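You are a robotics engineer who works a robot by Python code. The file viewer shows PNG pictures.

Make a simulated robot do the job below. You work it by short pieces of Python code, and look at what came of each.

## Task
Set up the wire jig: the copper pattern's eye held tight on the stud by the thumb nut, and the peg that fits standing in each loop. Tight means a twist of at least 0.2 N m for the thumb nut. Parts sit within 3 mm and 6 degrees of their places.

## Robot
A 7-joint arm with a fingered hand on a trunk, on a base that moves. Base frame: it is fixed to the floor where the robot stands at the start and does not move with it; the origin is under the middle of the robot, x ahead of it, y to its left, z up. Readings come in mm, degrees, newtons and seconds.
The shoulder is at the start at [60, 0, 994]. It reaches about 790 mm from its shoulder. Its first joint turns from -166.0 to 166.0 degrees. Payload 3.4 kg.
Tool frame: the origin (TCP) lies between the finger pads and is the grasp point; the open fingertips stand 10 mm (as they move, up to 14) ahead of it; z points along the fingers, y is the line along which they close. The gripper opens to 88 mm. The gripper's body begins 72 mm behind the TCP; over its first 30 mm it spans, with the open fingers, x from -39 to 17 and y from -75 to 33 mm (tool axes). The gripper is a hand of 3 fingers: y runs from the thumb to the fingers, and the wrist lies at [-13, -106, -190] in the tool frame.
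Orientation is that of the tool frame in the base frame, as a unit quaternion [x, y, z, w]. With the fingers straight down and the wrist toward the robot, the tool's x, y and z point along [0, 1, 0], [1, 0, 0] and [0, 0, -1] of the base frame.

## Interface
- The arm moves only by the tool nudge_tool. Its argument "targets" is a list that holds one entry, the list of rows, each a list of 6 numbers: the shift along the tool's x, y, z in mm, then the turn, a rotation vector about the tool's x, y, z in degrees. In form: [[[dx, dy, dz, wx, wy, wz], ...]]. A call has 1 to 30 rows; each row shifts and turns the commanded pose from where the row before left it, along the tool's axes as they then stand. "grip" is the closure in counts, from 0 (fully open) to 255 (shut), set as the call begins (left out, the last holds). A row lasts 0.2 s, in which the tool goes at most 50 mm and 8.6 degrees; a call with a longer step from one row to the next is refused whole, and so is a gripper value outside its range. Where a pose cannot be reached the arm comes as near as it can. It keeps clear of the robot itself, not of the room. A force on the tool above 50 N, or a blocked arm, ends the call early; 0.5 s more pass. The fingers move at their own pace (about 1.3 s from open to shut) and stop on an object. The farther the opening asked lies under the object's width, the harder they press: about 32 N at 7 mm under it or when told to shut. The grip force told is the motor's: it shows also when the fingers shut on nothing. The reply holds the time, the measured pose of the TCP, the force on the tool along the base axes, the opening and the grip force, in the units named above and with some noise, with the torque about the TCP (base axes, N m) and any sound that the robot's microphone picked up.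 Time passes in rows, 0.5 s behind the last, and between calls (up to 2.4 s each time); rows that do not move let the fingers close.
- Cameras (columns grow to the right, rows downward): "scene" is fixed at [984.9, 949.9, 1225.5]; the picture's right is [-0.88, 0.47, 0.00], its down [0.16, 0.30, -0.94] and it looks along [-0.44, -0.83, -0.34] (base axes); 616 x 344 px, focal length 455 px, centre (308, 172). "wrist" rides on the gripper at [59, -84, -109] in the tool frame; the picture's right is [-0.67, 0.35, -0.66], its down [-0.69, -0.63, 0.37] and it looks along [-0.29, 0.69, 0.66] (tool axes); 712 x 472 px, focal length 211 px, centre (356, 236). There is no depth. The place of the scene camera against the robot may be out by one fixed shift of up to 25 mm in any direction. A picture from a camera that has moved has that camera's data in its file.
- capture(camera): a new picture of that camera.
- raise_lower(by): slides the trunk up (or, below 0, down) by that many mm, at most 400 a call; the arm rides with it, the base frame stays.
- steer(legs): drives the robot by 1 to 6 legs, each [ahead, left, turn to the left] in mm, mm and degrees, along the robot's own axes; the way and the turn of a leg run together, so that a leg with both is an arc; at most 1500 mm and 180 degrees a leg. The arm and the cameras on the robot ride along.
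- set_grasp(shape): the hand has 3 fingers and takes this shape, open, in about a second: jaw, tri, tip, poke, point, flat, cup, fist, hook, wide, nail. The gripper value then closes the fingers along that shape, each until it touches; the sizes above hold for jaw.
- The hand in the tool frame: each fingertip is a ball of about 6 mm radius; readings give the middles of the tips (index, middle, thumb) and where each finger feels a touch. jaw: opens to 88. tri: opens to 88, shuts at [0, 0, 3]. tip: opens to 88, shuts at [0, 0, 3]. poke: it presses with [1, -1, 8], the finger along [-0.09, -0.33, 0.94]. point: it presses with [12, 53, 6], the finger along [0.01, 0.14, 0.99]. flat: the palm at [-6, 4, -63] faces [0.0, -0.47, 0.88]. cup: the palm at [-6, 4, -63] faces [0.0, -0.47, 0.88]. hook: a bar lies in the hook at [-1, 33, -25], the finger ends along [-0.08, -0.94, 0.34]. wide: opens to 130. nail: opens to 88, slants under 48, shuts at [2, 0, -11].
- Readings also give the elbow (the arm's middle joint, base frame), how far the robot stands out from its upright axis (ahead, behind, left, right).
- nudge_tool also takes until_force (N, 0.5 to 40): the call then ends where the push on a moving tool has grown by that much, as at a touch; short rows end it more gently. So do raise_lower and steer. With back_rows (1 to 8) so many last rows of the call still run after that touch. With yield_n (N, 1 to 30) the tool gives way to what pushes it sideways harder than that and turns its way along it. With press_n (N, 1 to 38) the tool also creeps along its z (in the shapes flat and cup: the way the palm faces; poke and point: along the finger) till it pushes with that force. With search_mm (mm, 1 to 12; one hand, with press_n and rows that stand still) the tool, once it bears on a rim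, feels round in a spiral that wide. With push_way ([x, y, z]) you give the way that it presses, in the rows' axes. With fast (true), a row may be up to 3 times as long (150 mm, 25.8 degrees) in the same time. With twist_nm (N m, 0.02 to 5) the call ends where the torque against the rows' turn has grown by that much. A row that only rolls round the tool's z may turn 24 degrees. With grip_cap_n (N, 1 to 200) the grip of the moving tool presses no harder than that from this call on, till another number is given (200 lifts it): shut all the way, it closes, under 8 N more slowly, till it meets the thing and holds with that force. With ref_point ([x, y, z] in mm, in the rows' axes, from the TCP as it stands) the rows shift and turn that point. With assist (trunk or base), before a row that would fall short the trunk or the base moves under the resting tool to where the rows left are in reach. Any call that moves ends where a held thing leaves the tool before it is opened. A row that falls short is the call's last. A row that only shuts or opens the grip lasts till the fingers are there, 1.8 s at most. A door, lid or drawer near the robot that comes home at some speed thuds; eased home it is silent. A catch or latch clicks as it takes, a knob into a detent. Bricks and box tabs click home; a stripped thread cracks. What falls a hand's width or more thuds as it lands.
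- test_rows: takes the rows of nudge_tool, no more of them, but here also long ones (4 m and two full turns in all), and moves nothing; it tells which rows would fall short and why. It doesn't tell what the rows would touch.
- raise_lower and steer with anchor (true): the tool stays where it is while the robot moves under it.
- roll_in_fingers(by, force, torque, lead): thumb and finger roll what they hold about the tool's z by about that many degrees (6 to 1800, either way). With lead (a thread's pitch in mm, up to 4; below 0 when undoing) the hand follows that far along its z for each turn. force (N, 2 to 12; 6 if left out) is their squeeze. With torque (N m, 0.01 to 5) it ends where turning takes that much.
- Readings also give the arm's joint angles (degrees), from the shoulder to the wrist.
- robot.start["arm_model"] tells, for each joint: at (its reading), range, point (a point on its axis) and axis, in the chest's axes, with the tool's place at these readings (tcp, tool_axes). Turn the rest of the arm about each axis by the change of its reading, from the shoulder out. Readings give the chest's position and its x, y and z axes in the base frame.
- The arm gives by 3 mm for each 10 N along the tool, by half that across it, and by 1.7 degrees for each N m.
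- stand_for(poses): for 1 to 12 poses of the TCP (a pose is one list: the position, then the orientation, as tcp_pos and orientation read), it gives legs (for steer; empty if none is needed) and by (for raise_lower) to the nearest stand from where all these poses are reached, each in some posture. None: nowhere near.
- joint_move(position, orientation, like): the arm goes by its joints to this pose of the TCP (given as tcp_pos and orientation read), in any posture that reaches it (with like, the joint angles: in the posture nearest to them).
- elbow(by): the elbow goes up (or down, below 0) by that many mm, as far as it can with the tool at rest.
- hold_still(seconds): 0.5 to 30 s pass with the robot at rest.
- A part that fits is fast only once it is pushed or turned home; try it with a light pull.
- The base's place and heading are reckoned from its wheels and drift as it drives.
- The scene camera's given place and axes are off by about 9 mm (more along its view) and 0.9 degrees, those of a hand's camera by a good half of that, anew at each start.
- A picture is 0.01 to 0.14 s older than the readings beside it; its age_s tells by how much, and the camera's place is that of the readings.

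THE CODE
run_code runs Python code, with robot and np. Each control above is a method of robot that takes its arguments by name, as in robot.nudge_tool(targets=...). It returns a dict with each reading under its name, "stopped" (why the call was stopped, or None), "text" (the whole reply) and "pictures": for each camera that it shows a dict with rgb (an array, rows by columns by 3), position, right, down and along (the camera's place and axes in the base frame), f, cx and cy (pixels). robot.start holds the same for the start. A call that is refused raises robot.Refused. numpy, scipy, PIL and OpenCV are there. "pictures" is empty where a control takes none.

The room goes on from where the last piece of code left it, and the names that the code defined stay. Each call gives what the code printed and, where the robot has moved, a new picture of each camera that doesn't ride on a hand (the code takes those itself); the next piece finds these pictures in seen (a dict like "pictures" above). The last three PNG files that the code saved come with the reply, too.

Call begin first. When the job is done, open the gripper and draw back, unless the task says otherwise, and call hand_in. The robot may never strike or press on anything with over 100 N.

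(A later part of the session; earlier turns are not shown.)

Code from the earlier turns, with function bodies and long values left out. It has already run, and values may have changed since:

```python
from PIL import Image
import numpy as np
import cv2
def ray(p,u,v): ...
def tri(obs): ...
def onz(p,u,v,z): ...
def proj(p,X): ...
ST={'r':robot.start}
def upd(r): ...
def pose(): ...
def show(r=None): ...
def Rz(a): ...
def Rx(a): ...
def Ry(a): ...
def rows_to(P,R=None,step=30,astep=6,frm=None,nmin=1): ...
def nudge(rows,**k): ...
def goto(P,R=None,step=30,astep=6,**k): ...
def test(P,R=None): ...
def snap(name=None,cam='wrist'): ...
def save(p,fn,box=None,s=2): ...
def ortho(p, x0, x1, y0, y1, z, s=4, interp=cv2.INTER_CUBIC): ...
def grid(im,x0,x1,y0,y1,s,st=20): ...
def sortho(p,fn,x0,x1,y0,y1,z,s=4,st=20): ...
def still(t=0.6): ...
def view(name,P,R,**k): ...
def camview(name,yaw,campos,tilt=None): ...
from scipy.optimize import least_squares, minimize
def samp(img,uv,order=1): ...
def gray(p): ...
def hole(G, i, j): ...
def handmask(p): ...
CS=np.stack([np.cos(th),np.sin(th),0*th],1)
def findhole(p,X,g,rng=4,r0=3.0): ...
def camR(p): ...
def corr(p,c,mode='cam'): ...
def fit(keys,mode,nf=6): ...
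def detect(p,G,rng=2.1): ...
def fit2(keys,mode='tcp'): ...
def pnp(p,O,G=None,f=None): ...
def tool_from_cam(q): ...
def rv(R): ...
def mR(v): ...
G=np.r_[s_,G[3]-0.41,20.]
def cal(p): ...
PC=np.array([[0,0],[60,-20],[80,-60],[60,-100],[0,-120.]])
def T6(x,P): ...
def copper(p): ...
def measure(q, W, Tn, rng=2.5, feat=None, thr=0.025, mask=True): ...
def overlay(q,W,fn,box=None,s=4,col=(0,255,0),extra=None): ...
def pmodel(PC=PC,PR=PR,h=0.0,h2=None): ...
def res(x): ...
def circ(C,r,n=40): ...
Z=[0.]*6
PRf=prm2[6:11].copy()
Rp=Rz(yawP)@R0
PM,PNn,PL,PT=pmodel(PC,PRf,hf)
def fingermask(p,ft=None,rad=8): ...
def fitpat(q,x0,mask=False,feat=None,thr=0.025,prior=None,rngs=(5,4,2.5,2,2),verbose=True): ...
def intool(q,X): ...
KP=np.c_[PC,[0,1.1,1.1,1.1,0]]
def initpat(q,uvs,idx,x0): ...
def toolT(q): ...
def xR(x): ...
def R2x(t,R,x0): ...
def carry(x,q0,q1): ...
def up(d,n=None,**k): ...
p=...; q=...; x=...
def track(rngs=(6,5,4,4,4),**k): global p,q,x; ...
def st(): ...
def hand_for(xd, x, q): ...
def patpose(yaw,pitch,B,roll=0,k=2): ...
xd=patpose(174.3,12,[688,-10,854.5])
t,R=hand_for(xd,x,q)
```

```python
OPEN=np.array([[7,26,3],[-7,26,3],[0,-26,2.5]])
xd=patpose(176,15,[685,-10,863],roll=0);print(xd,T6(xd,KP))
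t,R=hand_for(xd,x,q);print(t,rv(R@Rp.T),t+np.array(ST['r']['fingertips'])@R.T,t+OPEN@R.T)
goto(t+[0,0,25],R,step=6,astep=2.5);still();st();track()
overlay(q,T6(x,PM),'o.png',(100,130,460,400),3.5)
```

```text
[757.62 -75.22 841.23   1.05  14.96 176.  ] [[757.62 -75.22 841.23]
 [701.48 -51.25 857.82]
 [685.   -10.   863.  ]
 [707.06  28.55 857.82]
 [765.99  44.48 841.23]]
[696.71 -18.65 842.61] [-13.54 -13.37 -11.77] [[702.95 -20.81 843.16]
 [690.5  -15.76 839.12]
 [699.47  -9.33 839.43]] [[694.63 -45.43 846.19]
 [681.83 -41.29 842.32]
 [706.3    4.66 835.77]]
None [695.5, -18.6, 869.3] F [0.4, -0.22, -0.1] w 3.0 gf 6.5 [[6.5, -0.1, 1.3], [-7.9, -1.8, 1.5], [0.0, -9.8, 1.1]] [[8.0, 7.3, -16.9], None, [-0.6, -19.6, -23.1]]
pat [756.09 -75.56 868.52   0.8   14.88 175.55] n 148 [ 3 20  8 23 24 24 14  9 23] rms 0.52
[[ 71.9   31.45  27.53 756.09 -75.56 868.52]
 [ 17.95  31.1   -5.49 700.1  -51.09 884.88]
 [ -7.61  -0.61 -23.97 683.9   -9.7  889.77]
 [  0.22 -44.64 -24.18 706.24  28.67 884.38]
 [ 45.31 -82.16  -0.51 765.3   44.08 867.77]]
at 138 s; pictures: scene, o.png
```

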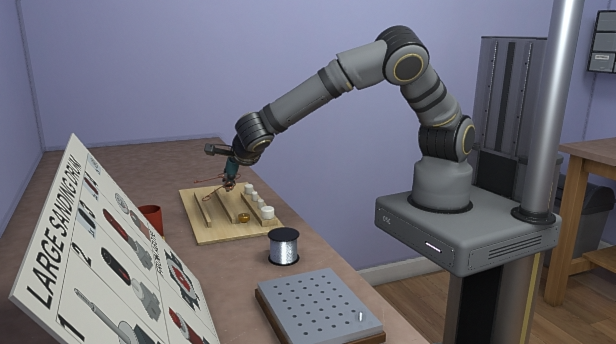

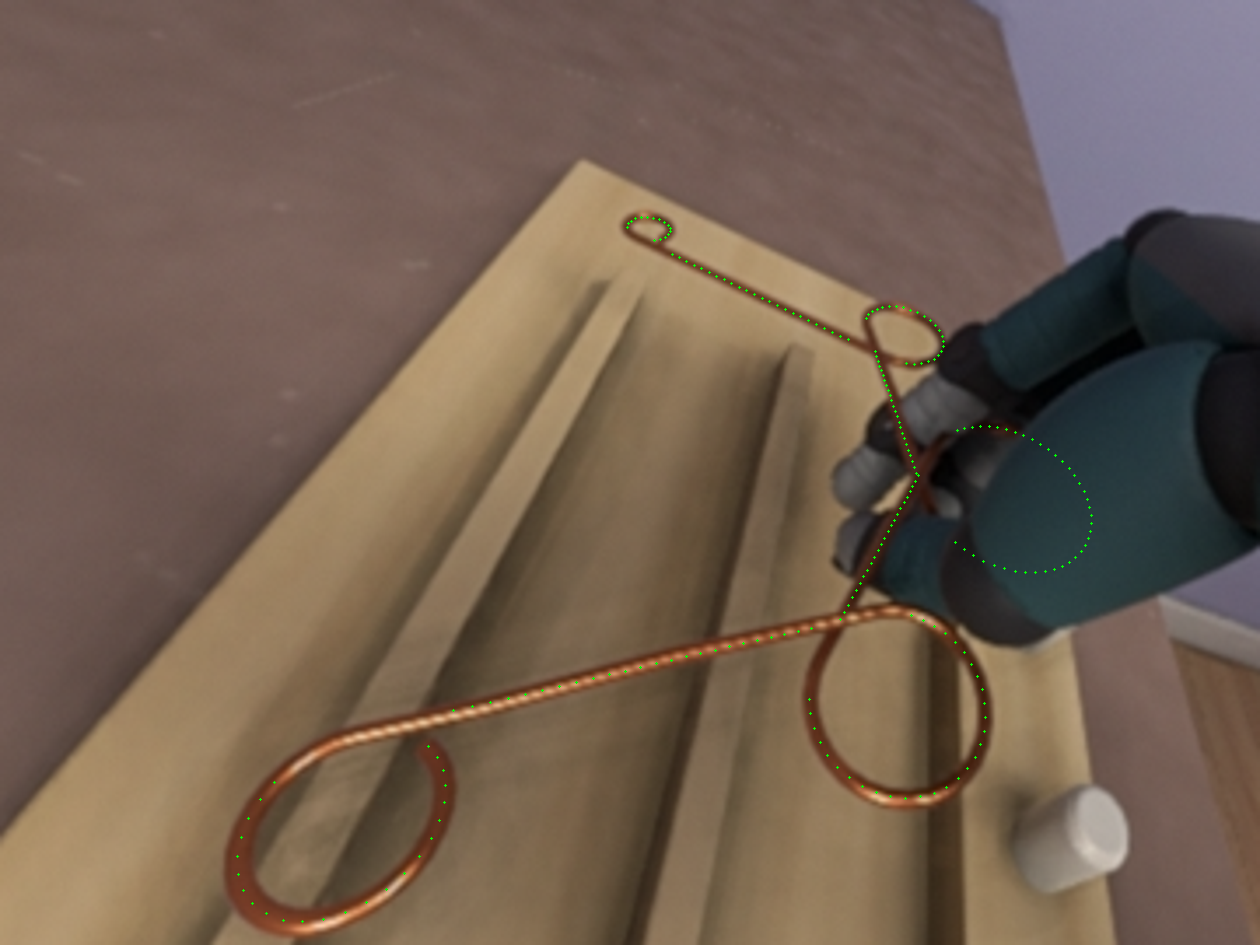

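```python
S=hole(G,0,0)
xd=patpose(G[3],16,S+[0,0,30],k=0);t,R=hand_for(xd,x,q);print(t,T6(xd,KP));print(t+np.array(ST['r']['fingertips'])@R.T,t+R@[-13,-106,-190])
p0,Rn=pose()
dyaw=(G[3]-x[5])%360;print(dyaw)
way=[]
for f_,P in [(0,[700,-10,905]),(0.33,[715,130,915]),(0.66,[735,290,915]),(1,[t[0],t[1],900])]:
    way.append((np.array(P,float),Rz(dyaw*f_)@Rn))
way.append((t,R));way.append((t-[0,0,26],R))
rows=[];fr=(p0,Rn)
for w in way: rows+=rows_to(*w,step=100,astep=20,frm=fr);fr=w
print(len(rows),robot.test_rows(targets=[rows])['text'])
```

```text
[749.32 468.09 875.69] [[689.36 525.68 873.33]
 [744.77 500.75 890.93]
 [760.43 459.22 896.44]
 [737.79 421.05 890.93]
 [678.89 406.13 873.33]]
[[743.08 470.29 876.09]
 [755.67 464.41 871.93]
 [745.67 459.35 872.92]] [ 758.4   319.1  1034.51]
179.43897698823832
13 every row is in reach
fingertips at the last pose, as now bent (base frame): [[745.0, 471.0, 849.0], [758.0, 465.0, 845.0], [748.0, 460.0, 846.0]]
at 138 s; pictures: scene
```

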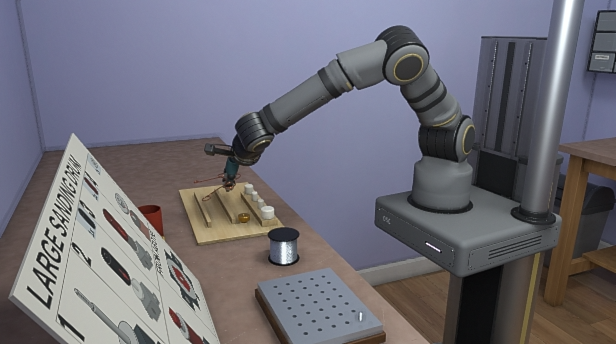

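```python
ref=intool(q,T6(x,KP))
for w in way[:4]:
    r=goto(*w,step=8,astep=3);still();st();track()
    print(ST['r']['joint angles'])
    if r['stopped'] or np.abs(intool(q,T6(x,KP))-ref).max()>10: break
overlay(q,T6(x,PM),'o.png',(100,130,460,400),3.5)
```

```text
None [700.9, -9.5, 905.0] F [0.06, 0.21, -0.12] w 2.3 gf 7.1 [[6.5, -0.1, 1.3], [-7.9, -1.8, 1.5], [-0.6, -10.3, 1.4]] [[7.5, 6.4, -16.5], None, [-1.0, -19.0, -24.0]]
pat [762.59 -65.27 904.67   0.59  14.51 176.75] n 146 [ 2 19  7 27 24 24 13  7 23] rms 0.52
[[ 72.76  30.02  26.85 762.59 -65.27 904.67]
 [ 18.41  30.97  -5.5  706.   -41.99 920.69]
 [ -7.91  -0.09 -24.01 688.91  -0.95 925.55]
 [ -0.85 -44.25 -24.79 710.49  37.88 920.37]
 [ 43.86 -82.8   -2.07 769.32  54.54 904.18]]
[-23.1, 36.7, -43.8, 94.0, -31.0, 53.0, 120.1]
None [715.3, 130.0, 914.5] F [-0.31, 0.0, -0.53] w 2.6 gf 7.2 [[6.5, -0.1, 1.3], [-7.9, -1.8, 1.5], [-0.6, -10.3, 1.4]] [[8.2, 7.0, -17.7], None, [-1.3, -18.8, -23.9]]
pat [795.22 154.17 916.21 -11.81   6.75 235.74] n 132 [ 3 17  6 24 24 14 14  8 22] rms 0.64
[[ 73.48  30.54  25.34 795.22 154.17 916.21]
 [ 18.58  31.29  -6.08 745.85 117.48 930.98]
 [ -8.06   0.13 -23.94 701.77 123.88 934.93]
 [ -1.01 -44.03 -24.57 679.64 162.36 929.5 ]
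 [ 44.08 -82.45  -2.39 695.9  221.49 913.99]]
[-45.5, 10.4, -51.8, 124.1, -71.6, 16.7, 117.4]
None [733.8, 289.5, 915.6] F [0.37, 0.08, -0.24] w 0.0 gf 6.6 [[6.7, 0.7, 3.4], [-7.0, -3.9, 1.2], [0.3, -8.9, 1.0]] [[8.1, 6.3, -18.2], [-5.3, 14.9, -23.5], [-0.1, -18.9, -25.2]]
pat [751.36 370.38 917.86 -11.37  -4.39 295.68] n 147 [ 2 23  4 29 24 16 18  9 22] rms 0.76
[[ 74.18  27.97  23.86 751.36 370.38 917.86]
 [ 18.67  29.75  -6.4  758.76 309.15 931.9 ]
 [ -8.28  -0.8  -24.86 731.19 274.27 936.78]
 [ -1.17 -44.89 -27.28 686.61 274.61 933.24]
 [ 44.43 -83.99  -7.45 643.14 318.58 919.87]]
[-45.0, 18.0, -51.2, 117.1, -91.1, -30.9, 103.8]
None [750.5, 469.3, 899.4] F [-0.04, -0.37, -0.36] w 0.0 gf 6.7 [[5.0, -2.0, 2.2], [-7.4, -0.9, 2.2], [0.1, -7.5, 1.8]] None
pat [674.49 485.51 909.58 -27.09 -14.14 352.98] n 23 [ 0  5 11  0  0  0  1  5  1] rms 1.24
[[  77.1   -10.26    9.65  674.49  485.51  909.58]
 [  29.29   -5.28  -31.46  728.09  465.04  936.21]
 [  13.39  -30.64  -64.69  740.21  428.35  958.73]
 [  29.9   -69.7   -78.9   714.08  393.75  969.7 ]
 [  78.03 -106.88  -61.51  653.47  378.57  959.81]]
[-30.3, 51.2, -33.5, 66.1, -100.9, -75.8, 96.8]
at 156 s; pictures: scene, o.png
```

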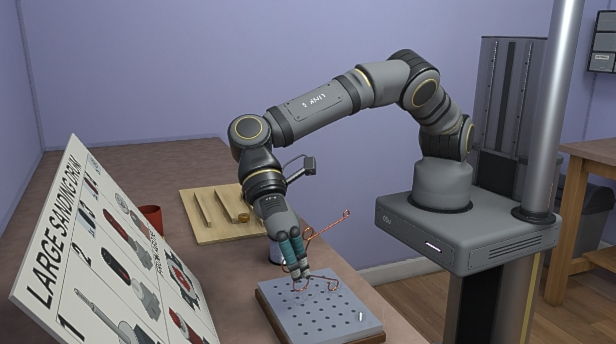

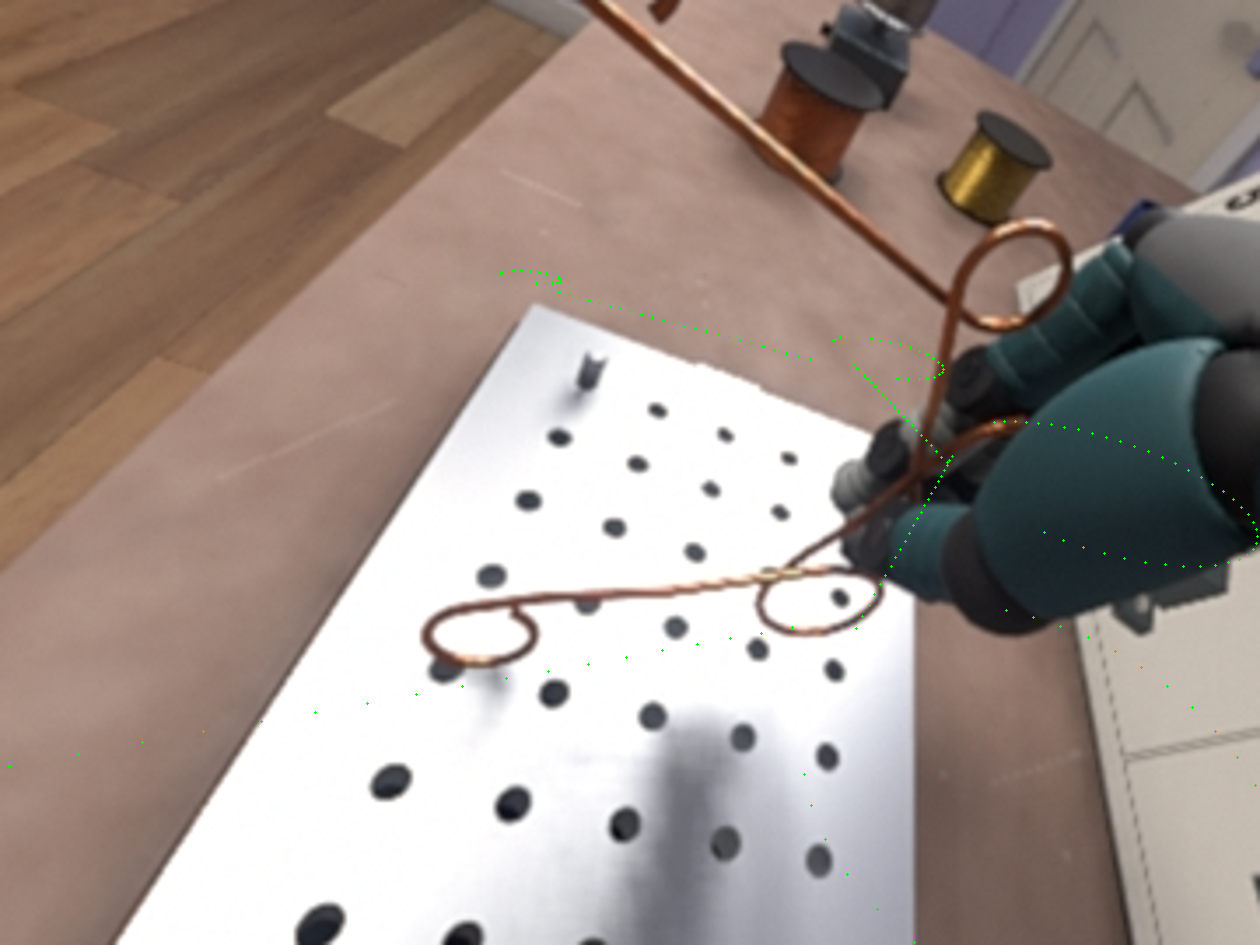

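```python
save(p,'w.png');save(seen['scene'],'s.png',(250,170,390,330),6)
print(ST['r']['text'])
```

```text
clock: 155.8
tcp_pos: [750.5, 469.3, 899.4]
orientation: [0.168, 0.972, 0.113, -0.122]
force: [0.3, 0.1, 0.8]
mean force: [-0.04, -0.37, -0.36]
moment: [-0.01, -0.04, -0.04]
grip_width: 0.0
gripper_force: 6.7
shape: tri
fingertips: [[5.0, -2.0, 2.2], [-7.4, -0.9, 2.2], [0.1, -7.5, 1.8]]
joint angles: [-30.3, 51.2, -33.5, 66.1, -100.9, -75.8, 96.8]
elbow: [460.7, 312.7, 1134.3]
trunk travel left (down, up): [-467.0, 123.0]
robot x, y, heading: [193.9, 212.7, 0.1]
stands out: [611.0, 278.0, 279.0, 279.0]
chest position: [198.4, 218.4, 993.6]
chest axes: [[1.0, -0.0001, -0.0001], [0.0001, 1.0, -0.0009], [0.0001, 0.0009, 1.0]]
at 156 s; pictures: w.png, s.png
```

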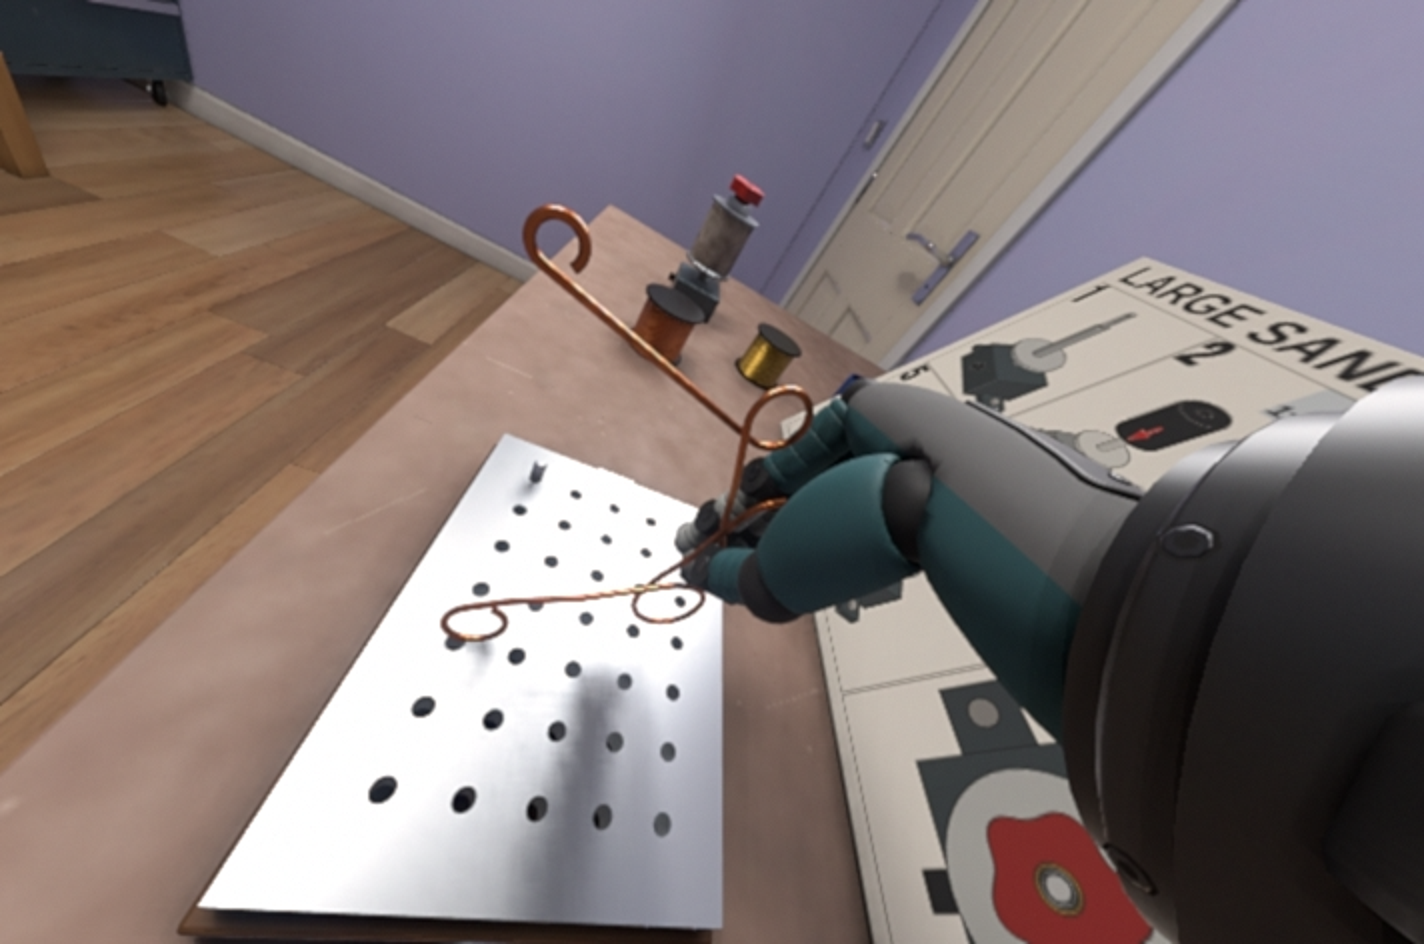

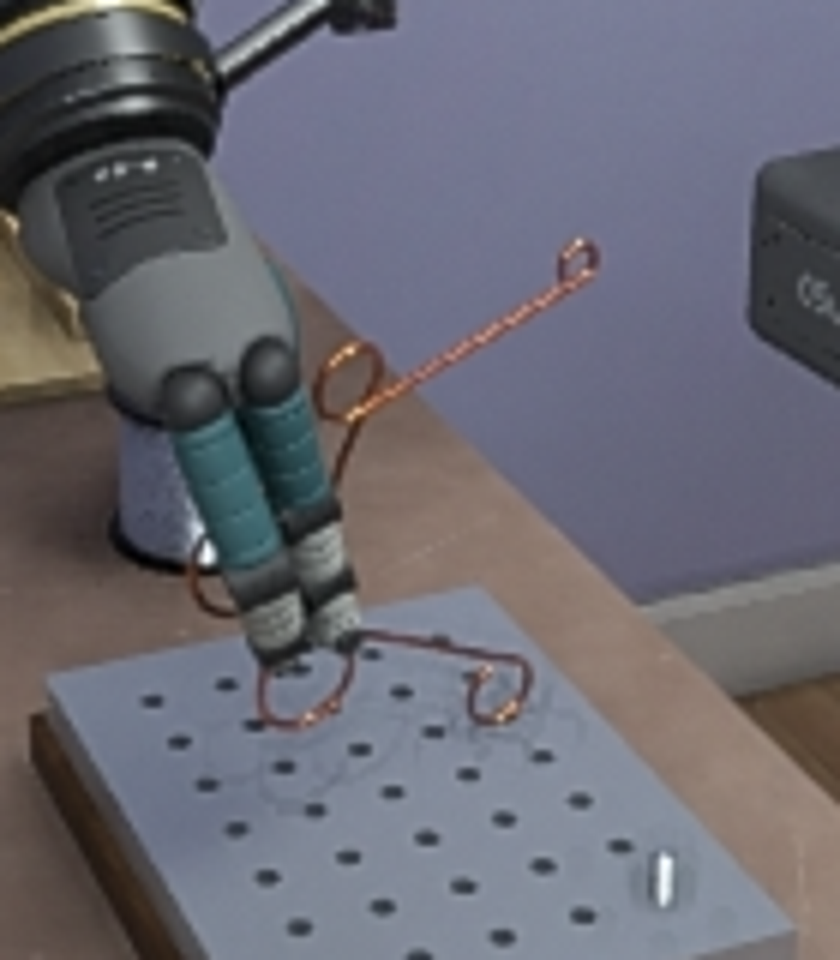

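```python
uv=np.array([(558,236),(779,416),(668,603),(475,622)])/2
best=None
for rx in (30,60,90,120):
  for ry in (-30,0,30):
    x0=np.r_[690,500,950,rx,ry,0.]
    o=least_squares(lambda y:(proj(q,T6(y,KP[[0,1,3,4]]))-uv).ravel(),x0)
    if best is None or o.cost<best.cost-1e-6:best=o;print(o.x,o.cost)
x=best.x
def warm(p):
    a=p['rgb'].astype(float);return (a[...,0]-a[...,2])/(a.sum(2)+30)
x=fitpat(q,x,False,rngs=(5,4,4,3));print(np.c_[intool(q,T6(x,KP)),T6(x,KP)])
W=T6(x,PM);print('lowest',W[W[:,2].argmin()],'normal',xR(x)[:,2],'com',T6(x,np.array([[45.5,-63.6,1]])))
print(p['tcp']+np.array(ST['r']['fingertips'])@p['R'].T)
overlay(q,W,'o.png',(200,90,460,340),4)
```

```text
[677.14 466.77 972.22  81.24   6.86   8.46] 0.29009741809456824
pat [677.75 463.12 972.11  82.56   8.8    9.59] n 155 [15 11  5 28 22 18 17 18 21] rms 0.60
[[ 84.55 -18.48 -55.92 677.75 463.12 972.11]
 [ 25.36   3.46 -51.96 738.84 466.54 956.07]
 [ -6.67   2.57 -20.77 761.62 464.25 917.66]
 [ -4.48 -16.97  19.39 744.74 457.43 876.81]
 [ 39.79 -49.14  51.12 686.59 449.44 853.22]]
lowest [686.25 448.31 844.31] normal [ 0.11 -0.99  0.12] com [[727.66 460.03 911.98]]
[[744.78 469.53 898.34]
 [756.51 466.84 895.13]
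 [747.4  462.91 896.39]]
at 156 s; pictures: o.png
```

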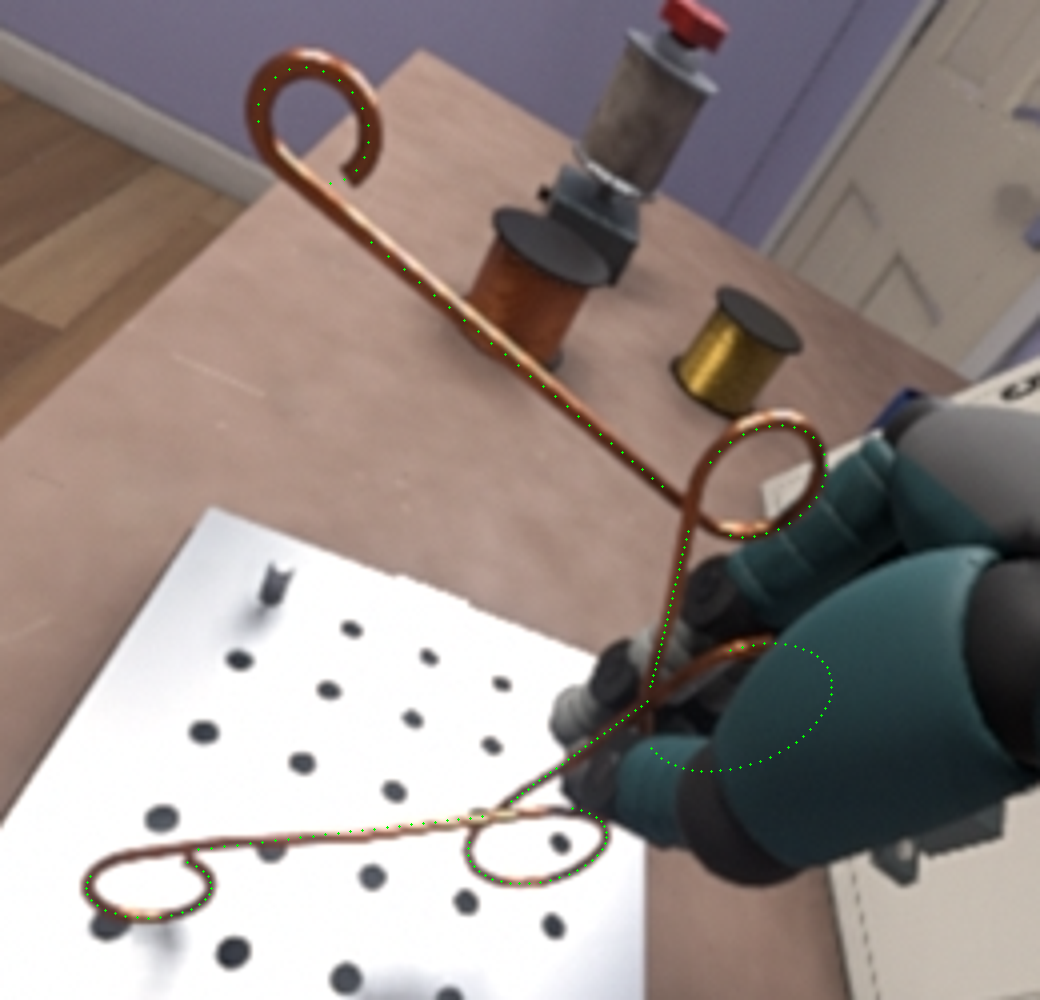

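```python
def track2(carry_=True,rngs=(7,6,5,4,3),**k):
    global p,q,x
    p=snap();q1=cal(p)
    if carry_:x=carry(x,q,q1)
    q=q1
    x=fitpat(q,x,False,rngs=rngs,**k);print(np.c_[intool(q,T6(x,KP)),T6(x,KP)])
    W=T6(x,PM);print('lowest',W[W[:,2].argmin()],'normal',xR(x)[:,2])
def swing(piv,axis,ang,dz=0,**k):
    t,R=pose();D=mR(np.array(axis)/np.linalg.norm(axis)*ang)
    return goto(piv+D@(t-piv)+[0,0,dz],D@R,step=3,astep=1.5,**k)
piv=np.array([686.3,448.3,844.3])
for i in range(2):
    swing(piv,[0.99,0.11,0],-10);still();st();track2()
overlay(q,T6(x,PM),'o.png',(160,90,460,380),3.5)
```

```text
None [747.3, 479.6, 897.5] F [-0.31, -0.08, -0.55] w 0.0 gf 7.5 [[7.2, -2.1, 0.9], [-7.4, -0.9, 2.2], [0.1, -7.5, 1.8]] None
pat [672.88 489.66 967.34  71.58   5.2    8.39] n 161 [14 11  5 29 22 24 17 17 22] rms 0.53
[[ 85.69 -14.9  -54.33 672.88 489.66 967.34]
 [ 25.76   5.1  -51.22 734.46 488.21 952.95]
 [ -6.8    2.77 -20.66 758.17 477.88 916.46]
 [ -4.72 -17.22  19.29 742.16 463.74 877.17]
 [ 39.96 -48.38  51.44 684.43 452.95 853.68]]
lowest [684.29 450.12 845.15] normal [ 0.07 -0.95  0.31]
None [747.3, 487.5, 892.6] F [0.07, 0.16, -0.03] w 0.0 gf 7.3 [[6.9, -1.5, 2.2], [-7.4, -0.9, 2.2], [0.1, -7.5, 1.8]] None
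pat [672.7  512.27 957.84  60.76   2.68   6.95] n 167 [14 14  5 30 22 24 18 19 21] rms 0.58
[[ 85.84 -11.79 -54.11 672.7  512.27 957.84]
 [ 25.32   6.34 -50.95 734.37 506.55 945.02]
 [ -7.22   2.7  -20.5  758.2  488.89 911.54]
 [ -4.64 -17.65  19.24 742.26 467.98 875.38]
 [ 40.9  -47.78  51.18 684.52 454.4  853.38]]
lowest [684.4  450.02 845.54] normal [ 0.04 -0.87  0.49]
at 161 s; pictures: scene, o.png
```

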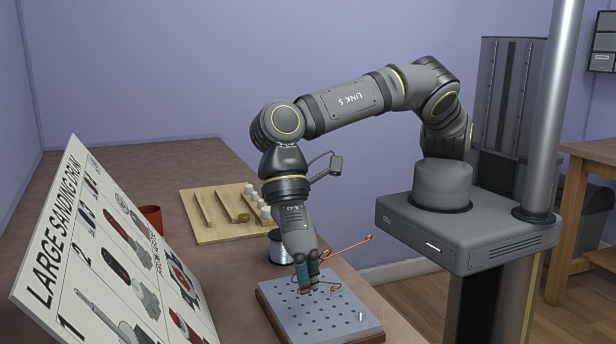

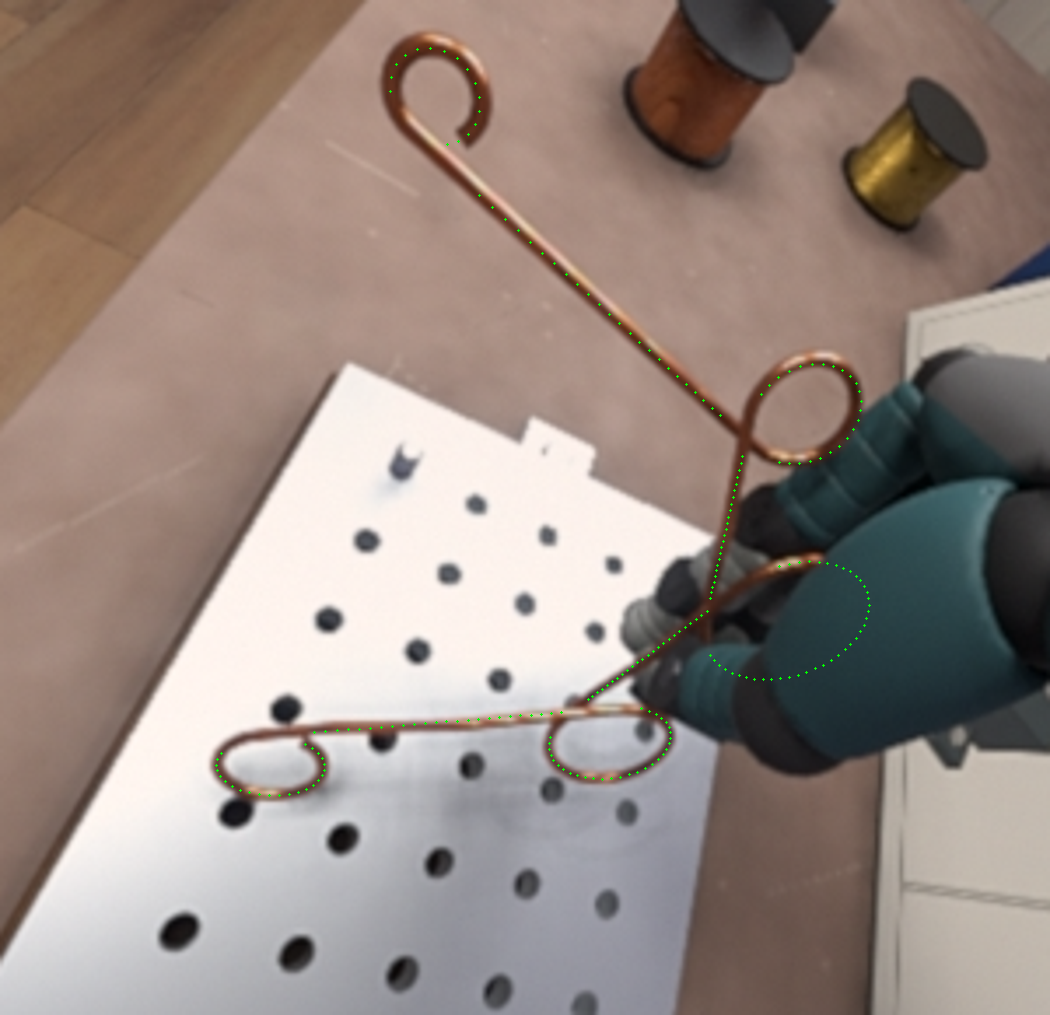

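```python
piv=np.array([684.4,450,845.])
for i in range(2):
    swing(piv,[1,0.05,0],-10);still();st();track2()
print(ST['r']['joint angles'])
overlay(q,T6(x,PM),'o.png',(160,90,460,380),3.5)
```

```text
None [746.7, 493.9, 884.3] F [-0.21, 0.04, -0.24] w 0.0 gf 6.6 [[6.9, -1.5, 2.2], [-7.4, -0.9, 2.2], [0.1, -7.5, 1.8]] None
pat [672.6  532.31 942.58  50.13   0.29   5.36] n 169 [14 13  6 30 21 24 19 22 20] rms 0.60
[[ 85.84  -8.79 -54.01 672.6  532.31 942.58]
 [ 24.74   7.26 -50.83 734.18 522.42 932.03]
 [ -7.69   2.38 -20.43 757.75 498.14 902.79]
 [ -4.45 -18.04  19.23 741.48 471.38 870.87]
 [ 42.07 -46.74  51.08 683.55 455.74 850.84]]
lowest [683.37 449.98 843.94] normal [ 0.   -0.77  0.64]
None [747.5, 501.2, 877.7] F [0.04, -0.05, 0.21] w 0.0 gf 7.5 [[6.9, -1.5, 2.2], [-7.4, -0.9, 2.2], [0.1, -7.5, 1.8]] None
pat [673.98 551.3  926.66  39.41  -1.5    4.34] n 169 [14 13  6 30 22 24 20 19 21] rms 0.62
[[ 85.78  -5.9  -54.02 673.98 551.3  926.66]
 [ 24.24   8.34 -50.79 735.41 538.17 919.22]
 [ -8.08   2.23 -20.49 758.71 508.33 895.41]
 [ -4.31 -18.48  18.97 742.16 476.49 868.72]
 [ 42.97 -46.12  50.62 684.11 458.78 850.91]]
lowest [683.86 451.84 845.2 ] normal [-0.02 -0.63  0.77]
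[-42.6, 67.4, -49.8, 33.5, -127.3, -81.0, 129.4]
at 166 s; pictures: scene, o.png
```

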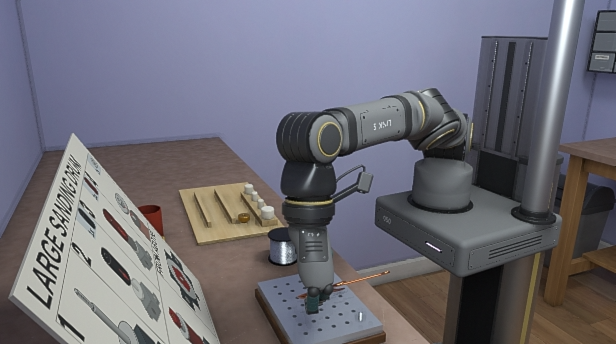

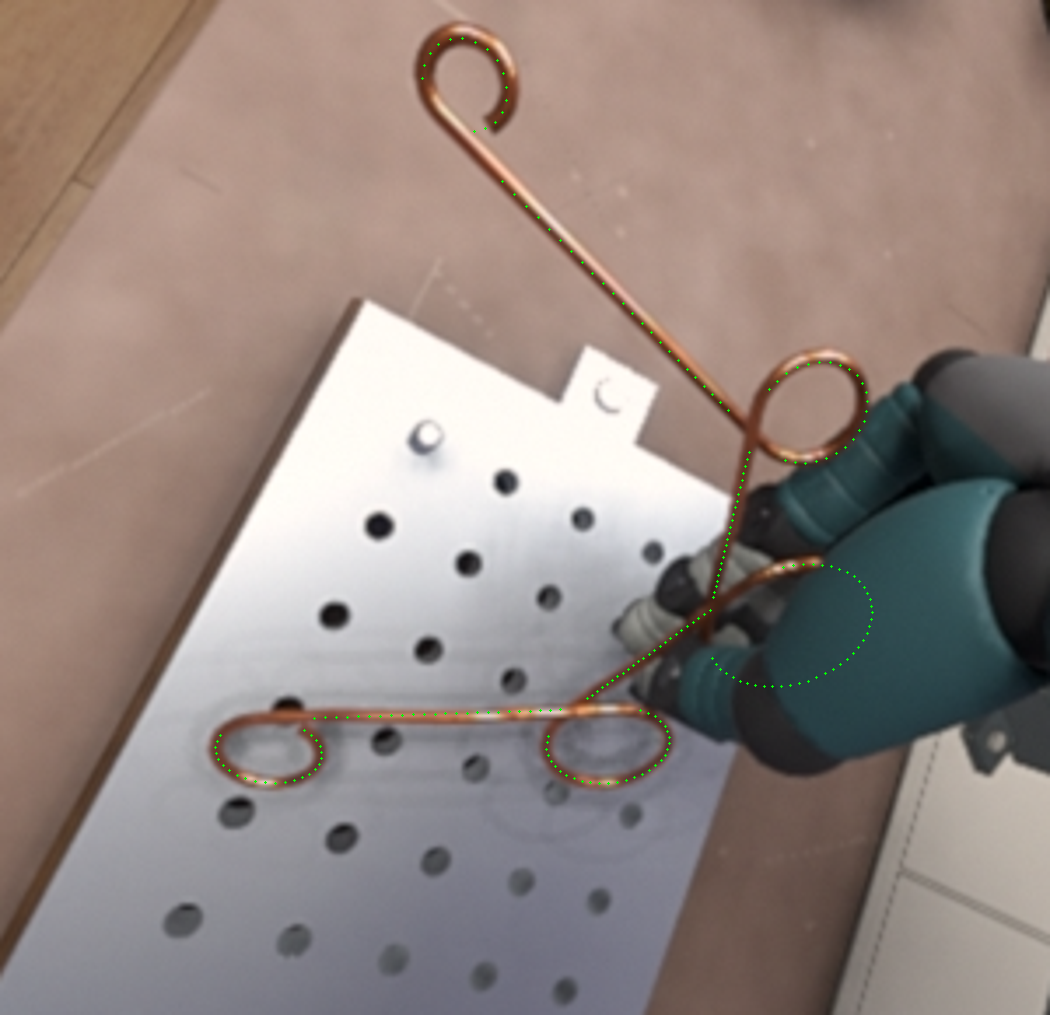

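```python
for i in range(3):
    t,R=pose();goto(t+[-1,-16,0],R,step=2);still();st();track2()
print(ST['r']['joint angles'])
overlay(q,T6(x,PM),'o.png',(160,90,460,380),3.5)
```

```text
None [746.5, 484.7, 878.9] F [-0.23, -0.21, -0.01] w 0.0 gf 6.6 [[6.9, -1.5, 2.2], [-7.4, -0.9, 2.2], [0.1, -7.5, 1.8]] None
pat [675.54 540.66 924.5   37.89  -6.     1.13] n 159 [14 12  4 30 22 20 20 17 20] rms 0.57
[[ 85.73   1.31 -53.81 675.54 540.66 924.5 ]
 [ 23.2   10.45 -50.99 736.12 523.12 919.69]
 [ -8.75   1.47 -21.01 758.12 491.17 897.43]
 [ -3.6  -19.19  18.31 740.36 459.93 870.81]
 [ 45.52 -43.16  50.14 681.89 445.88 851.18]]
lowest [681.37 438.84 845.61] normal [-0.1  -0.61  0.78]
None [746.3, 470.3, 878.0] F [-0.02, -0.19, -0.55] w 0.0 gf 6.7 [[6.9, -1.5, 2.2], [-7.4, -0.9, 2.2], [0.1, -7.5, 1.8]] None
pat [675.29 527.24 921.47  36.94  -7.35   1.11] n 164 [14 13  4 30 22 18 20 22 21] rms 0.61
[[ 86.22   3.02 -52.26 675.29 527.24 921.47]
 [ 23.49  10.98 -50.64 735.81 509.11 918.25]
 [ -8.88   1.18 -21.38 758.   476.62 897.  ]
 [ -4.14 -19.68  17.89 740.54 445.1  870.51]
 [ 44.77 -42.98  50.54 682.38 431.21 849.86]]
lowest [680.19 424.42 844.39] normal [-0.12 -0.6   0.79]
None [745.0, 454.1, 878.5] F [0.33, 0.08, -0.05] w 0.0 gf 7.2 [[6.9, -1.5, 2.2], [-7.4, -0.9, 2.2], [0.1, -7.5, 1.8]] None
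pat [675.04 515.59 918.31  34.89 -10.88  -0.53] n 162 [15 13  4 30 21 17 20 21 21] rms 0.55
[[ 87.12   8.63 -50.97 675.04 515.59 918.31]
 [ 24.    12.83 -50.86 734.76 494.75 918.12]
 [ -8.44   0.71 -22.56 756.29 460.67 898.75]
 [ -3.44 -20.39  16.55 738.5  429.14 872.51]
 [ 45.96 -41.19  50.14 680.65 417.17 849.9 ]]
lowest [678.38 410.31 844.54] normal [-0.18 -0.57  0.8 ]
[-46.1, 60.0, -51.3, 51.3, -127.9, -76.7, 119.1]
at 174 s; pictures: scene, o.png
```

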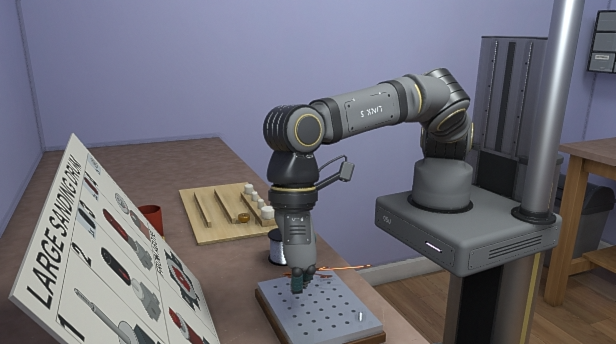

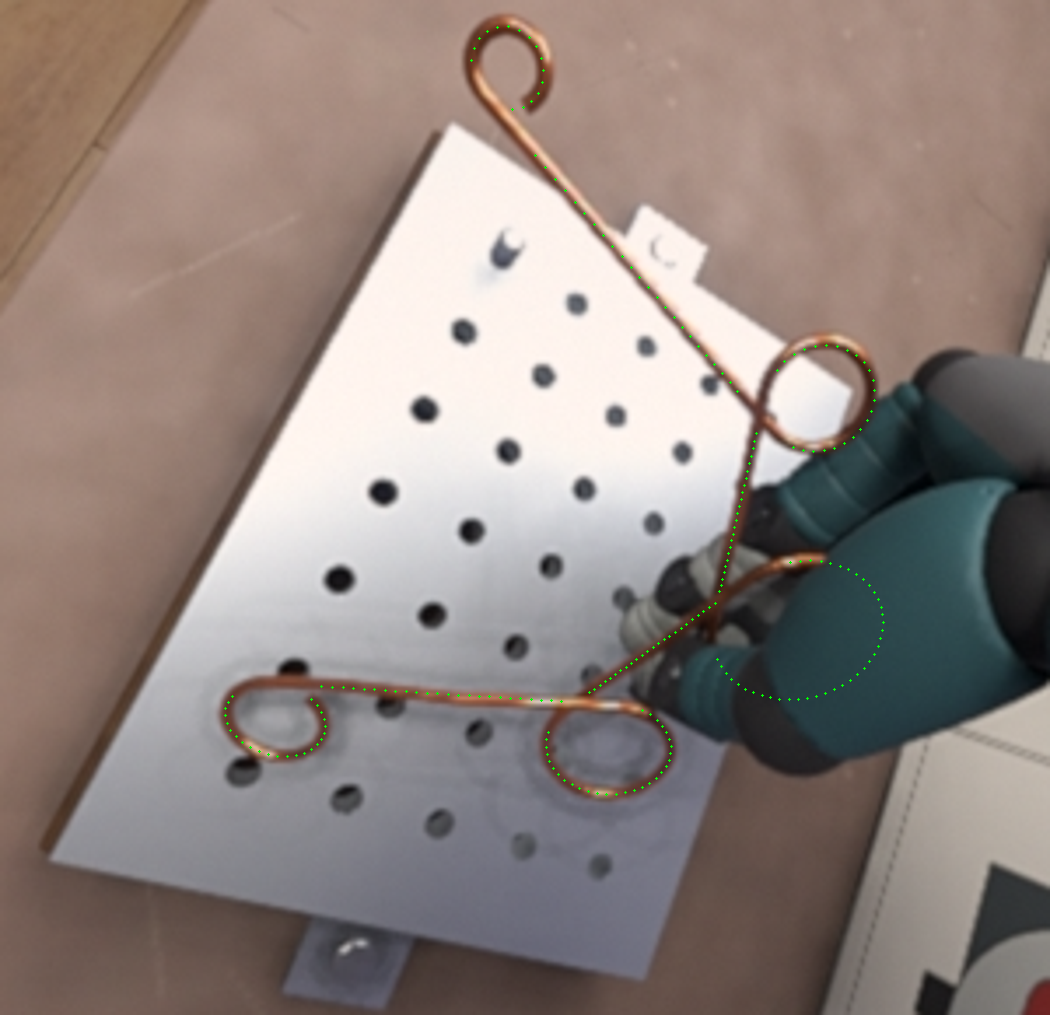

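```python
t,R=pose();goto(t+[3,2,-8],R,step=1.5);still();st();track2()
r=nudge([Z],grip=243);still();st();track2()
overlay(q,T6(x,PM),'o.png',(160,90,460,380),3.5)
```

```text
None [747.7, 456.1, 870.6] F [0.03, -0.27, -0.11] w 0.0 gf 7.0 [[6.9, -1.5, 2.2], [-7.4, -0.9, 2.2], [0.1, -7.5, 1.8]] None
pat [676.83 512.68 918.55  35.21  -3.18   1.35] n 158 [15 12  4 30 22 18 19 18 20] rms 0.59
[[ 85.81   0.73 -56.21 676.83 512.68 918.55]
 [ 23.6   11.38 -52.01 737.44 495.86 911.89]
 [ -8.24   1.46 -22.21 759.   463.23 890.22]
 [ -3.21 -21.7   15.72 740.65 430.48 865.91]
 [ 45.59 -48.89  45.38 681.64 414.6  849.57]]
lowest [680.99 407.3  844.37] normal [-0.05 -0.58  0.82]
None [747.7, 456.1, 870.6] F [0.26, 0.43, 0.1] w 5.4 gf 0.0 [[6.7, 7.8, 2.7], [-7.8, 8.0, 3.2], [-0.2, -8.1, 1.8]] None
pat [689.27 531.42 861.76   5.16 -18.76  -5.76] n 164 [ 7 17  9 30 23 23 17 16 22] rms 0.32
[[ 83.11  45.26 -14.47 689.27 531.42 861.76]
 [ 21.91  35.19 -26.92 743.93 504.66 879.03]
 [ -8.66   5.53 -13.3  759.58 462.79 880.44]
 [ -2.3  -28.47  15.04 737.49 425.5  869.42]
 [ 46.79 -50.24  48.47 679.61 412.68 847.33]]
lowest [671.28 411.13 844.35] normal [-0.32 -0.09  0.94]
at 179 s; pictures: scene, o.png
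```

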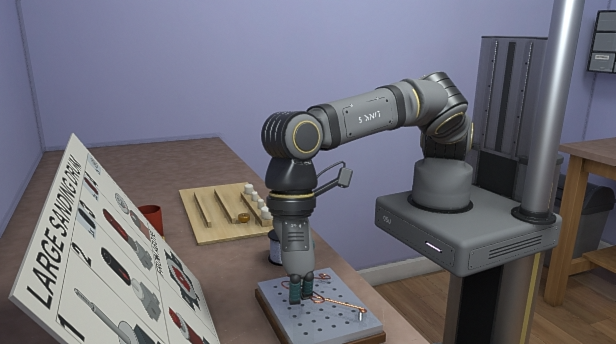

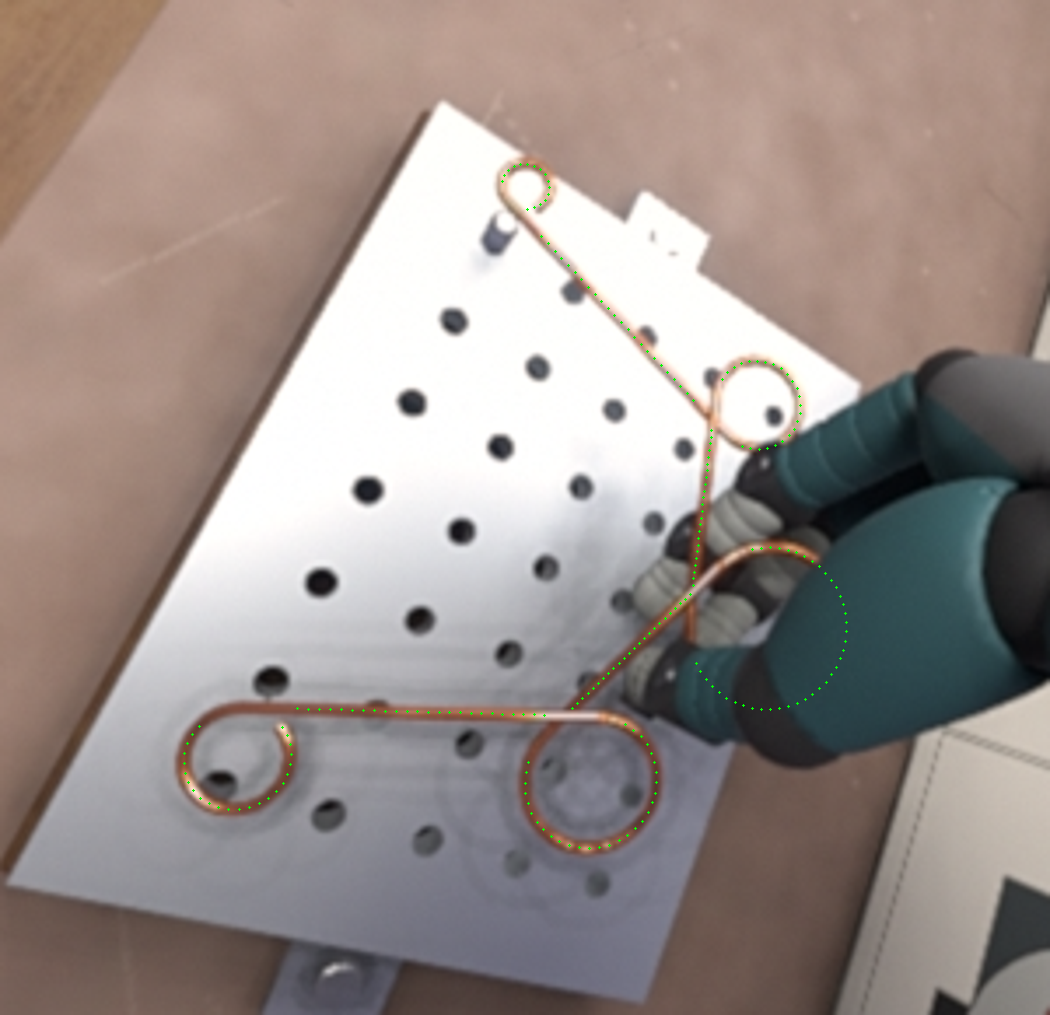

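```python
def gridloc(p,excl=None,maskm=None,verbose=True):
    q0=cal(p);g=gray(p)
    m=fingermask(p) if maskm is None else maskm
    if excl is not None:
        m=m.copy()
        for u,v in proj(q0,excl): cv2.circle(m,(int(u),int(v)),3,1,-1)
    q=q0
    for rng in (2.8,0.7):
        L=[]
        for i in range(5):
            for j in range(7):
                if (i,j)==(0,0):continue
                X=hole(G,i,j);uv=proj(q,X+CS*4)
                if uv.min()<1 or uv[:,1].max()>470 or samp(m,uv,0).max()>0: continue
                C,r,s=findhole(q,X,g,rng,2.6)
                if s>0.3 and 2.1<r<3.2: L.append((i,j,*proj(q,C),r,s))
        O=np.array(L);H=np.array([hole(G,i,j) for i,j in O[:,:2]])
        o=least_squares(lambda c:np.r_[(proj(corr(q0,c),H)-O[:,2:4]).ravel(),c*[.02,.02,.02,.1,.1,.1]],np.zeros(6),loss='soft_l1',f_scale=.15)
        q=corr(q0,o.x)
    q['cald']=1;q['O']=O
    t,R=toolT(q)
    if verbose: print('grid n',len(O),'rms %.2f'%np.sqrt(np.mean(o.fun**2)),'tcp',t,'d',t-p['tcp'],rv(R@p['R'].T))
    return q
def dense(x):
    P=T6(x,PM);ex=[]
    for A,B,m in PT: ex+= [np.r_[A+(B-A)*t,1] for t in np.linspace(0,1,40)]
    for a in range(5): ex+=list(circ(np.r_[PC[a],1],PRf[a],50))
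    return T6(x,np.array(ex))
def darkness(p):
    a=p['rgb'].astype(float);return (a[...,0]-a[...,2])/(a.sum(2)+30)
def jtrack(carry_=False,rngs=(6,4,3,3),newpic=True):
    global p,q,x
    if newpic:p=snap()
    if carry_: x=carry(x,q,cal(p))
    q=gridloc(p,dense(x))
    x=fitpat(q,x,fingermask(q),feat=darkness(p),thr=0.04,rngs=rngs)
    print(np.c_[intool(q,T6(x,KP)),T6(x,KP),T6(x,KP)-[hole(G,*h) for h in HL]])
    W=T6(x,PM);print('lowest',W[W[:,2].argmin()],'normal',xR(x)[:,2])
HL=[(0,0),(3,1),(4,3),(3,5),(0,6)]
jtrack(newpic=False)
def studview(fn='o.png',h=14):
    u,v=proj(q,S+[0,0,10]);b=(int(u)-30,int(v)-30,int(u)+30,int(v)+30)
    a=overlay(q,T6(x,PM),None,b,12,extra=np.vstack([circ(S,2.8,16),circ(S+[0,0,h],2.8,16)]))
    s=snap(cam='scene');c=np.array(Image.fromarray(s['rgb']).crop((330,285,390,345)).resize((720,720),Image.BICUBIC))
    Image.fromarray(np.hstack([a,c])).save(fn)
studview()
```

```text
grid n 18 rms 0.08 tcp [748.27 455.91 870.34] d [ 0.57 -0.19 -0.26] [ 0.09 -0.02  0.02]
pat [689.79 531.23 862.09   5.55 -18.62  -5.8 ] n 134 [ 7 13  0 30 23 23 11  5 22] rms 0.26
[[ 83.1   45.16 -14.66 689.79 531.23 862.09   0.43   5.55  18.76]
 [ 21.87  35.15 -26.95 744.5  504.39 879.04  -2.89   3.87  35.71]
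 [ -8.71   5.54 -13.22 760.18 462.52 880.12  -3.64   3.6   36.79]
 [ -2.32 -28.42  15.16 738.09 425.29 868.9   -2.32   4.47  25.57]
 [ 46.82 -50.19  48.52 680.17 412.59 846.88   1.28   6.45   3.55]]
lowest [672.32 409.38 843.9 ] normal [-0.32 -0.1   0.94]
at 179 s; pictures: o.png
```

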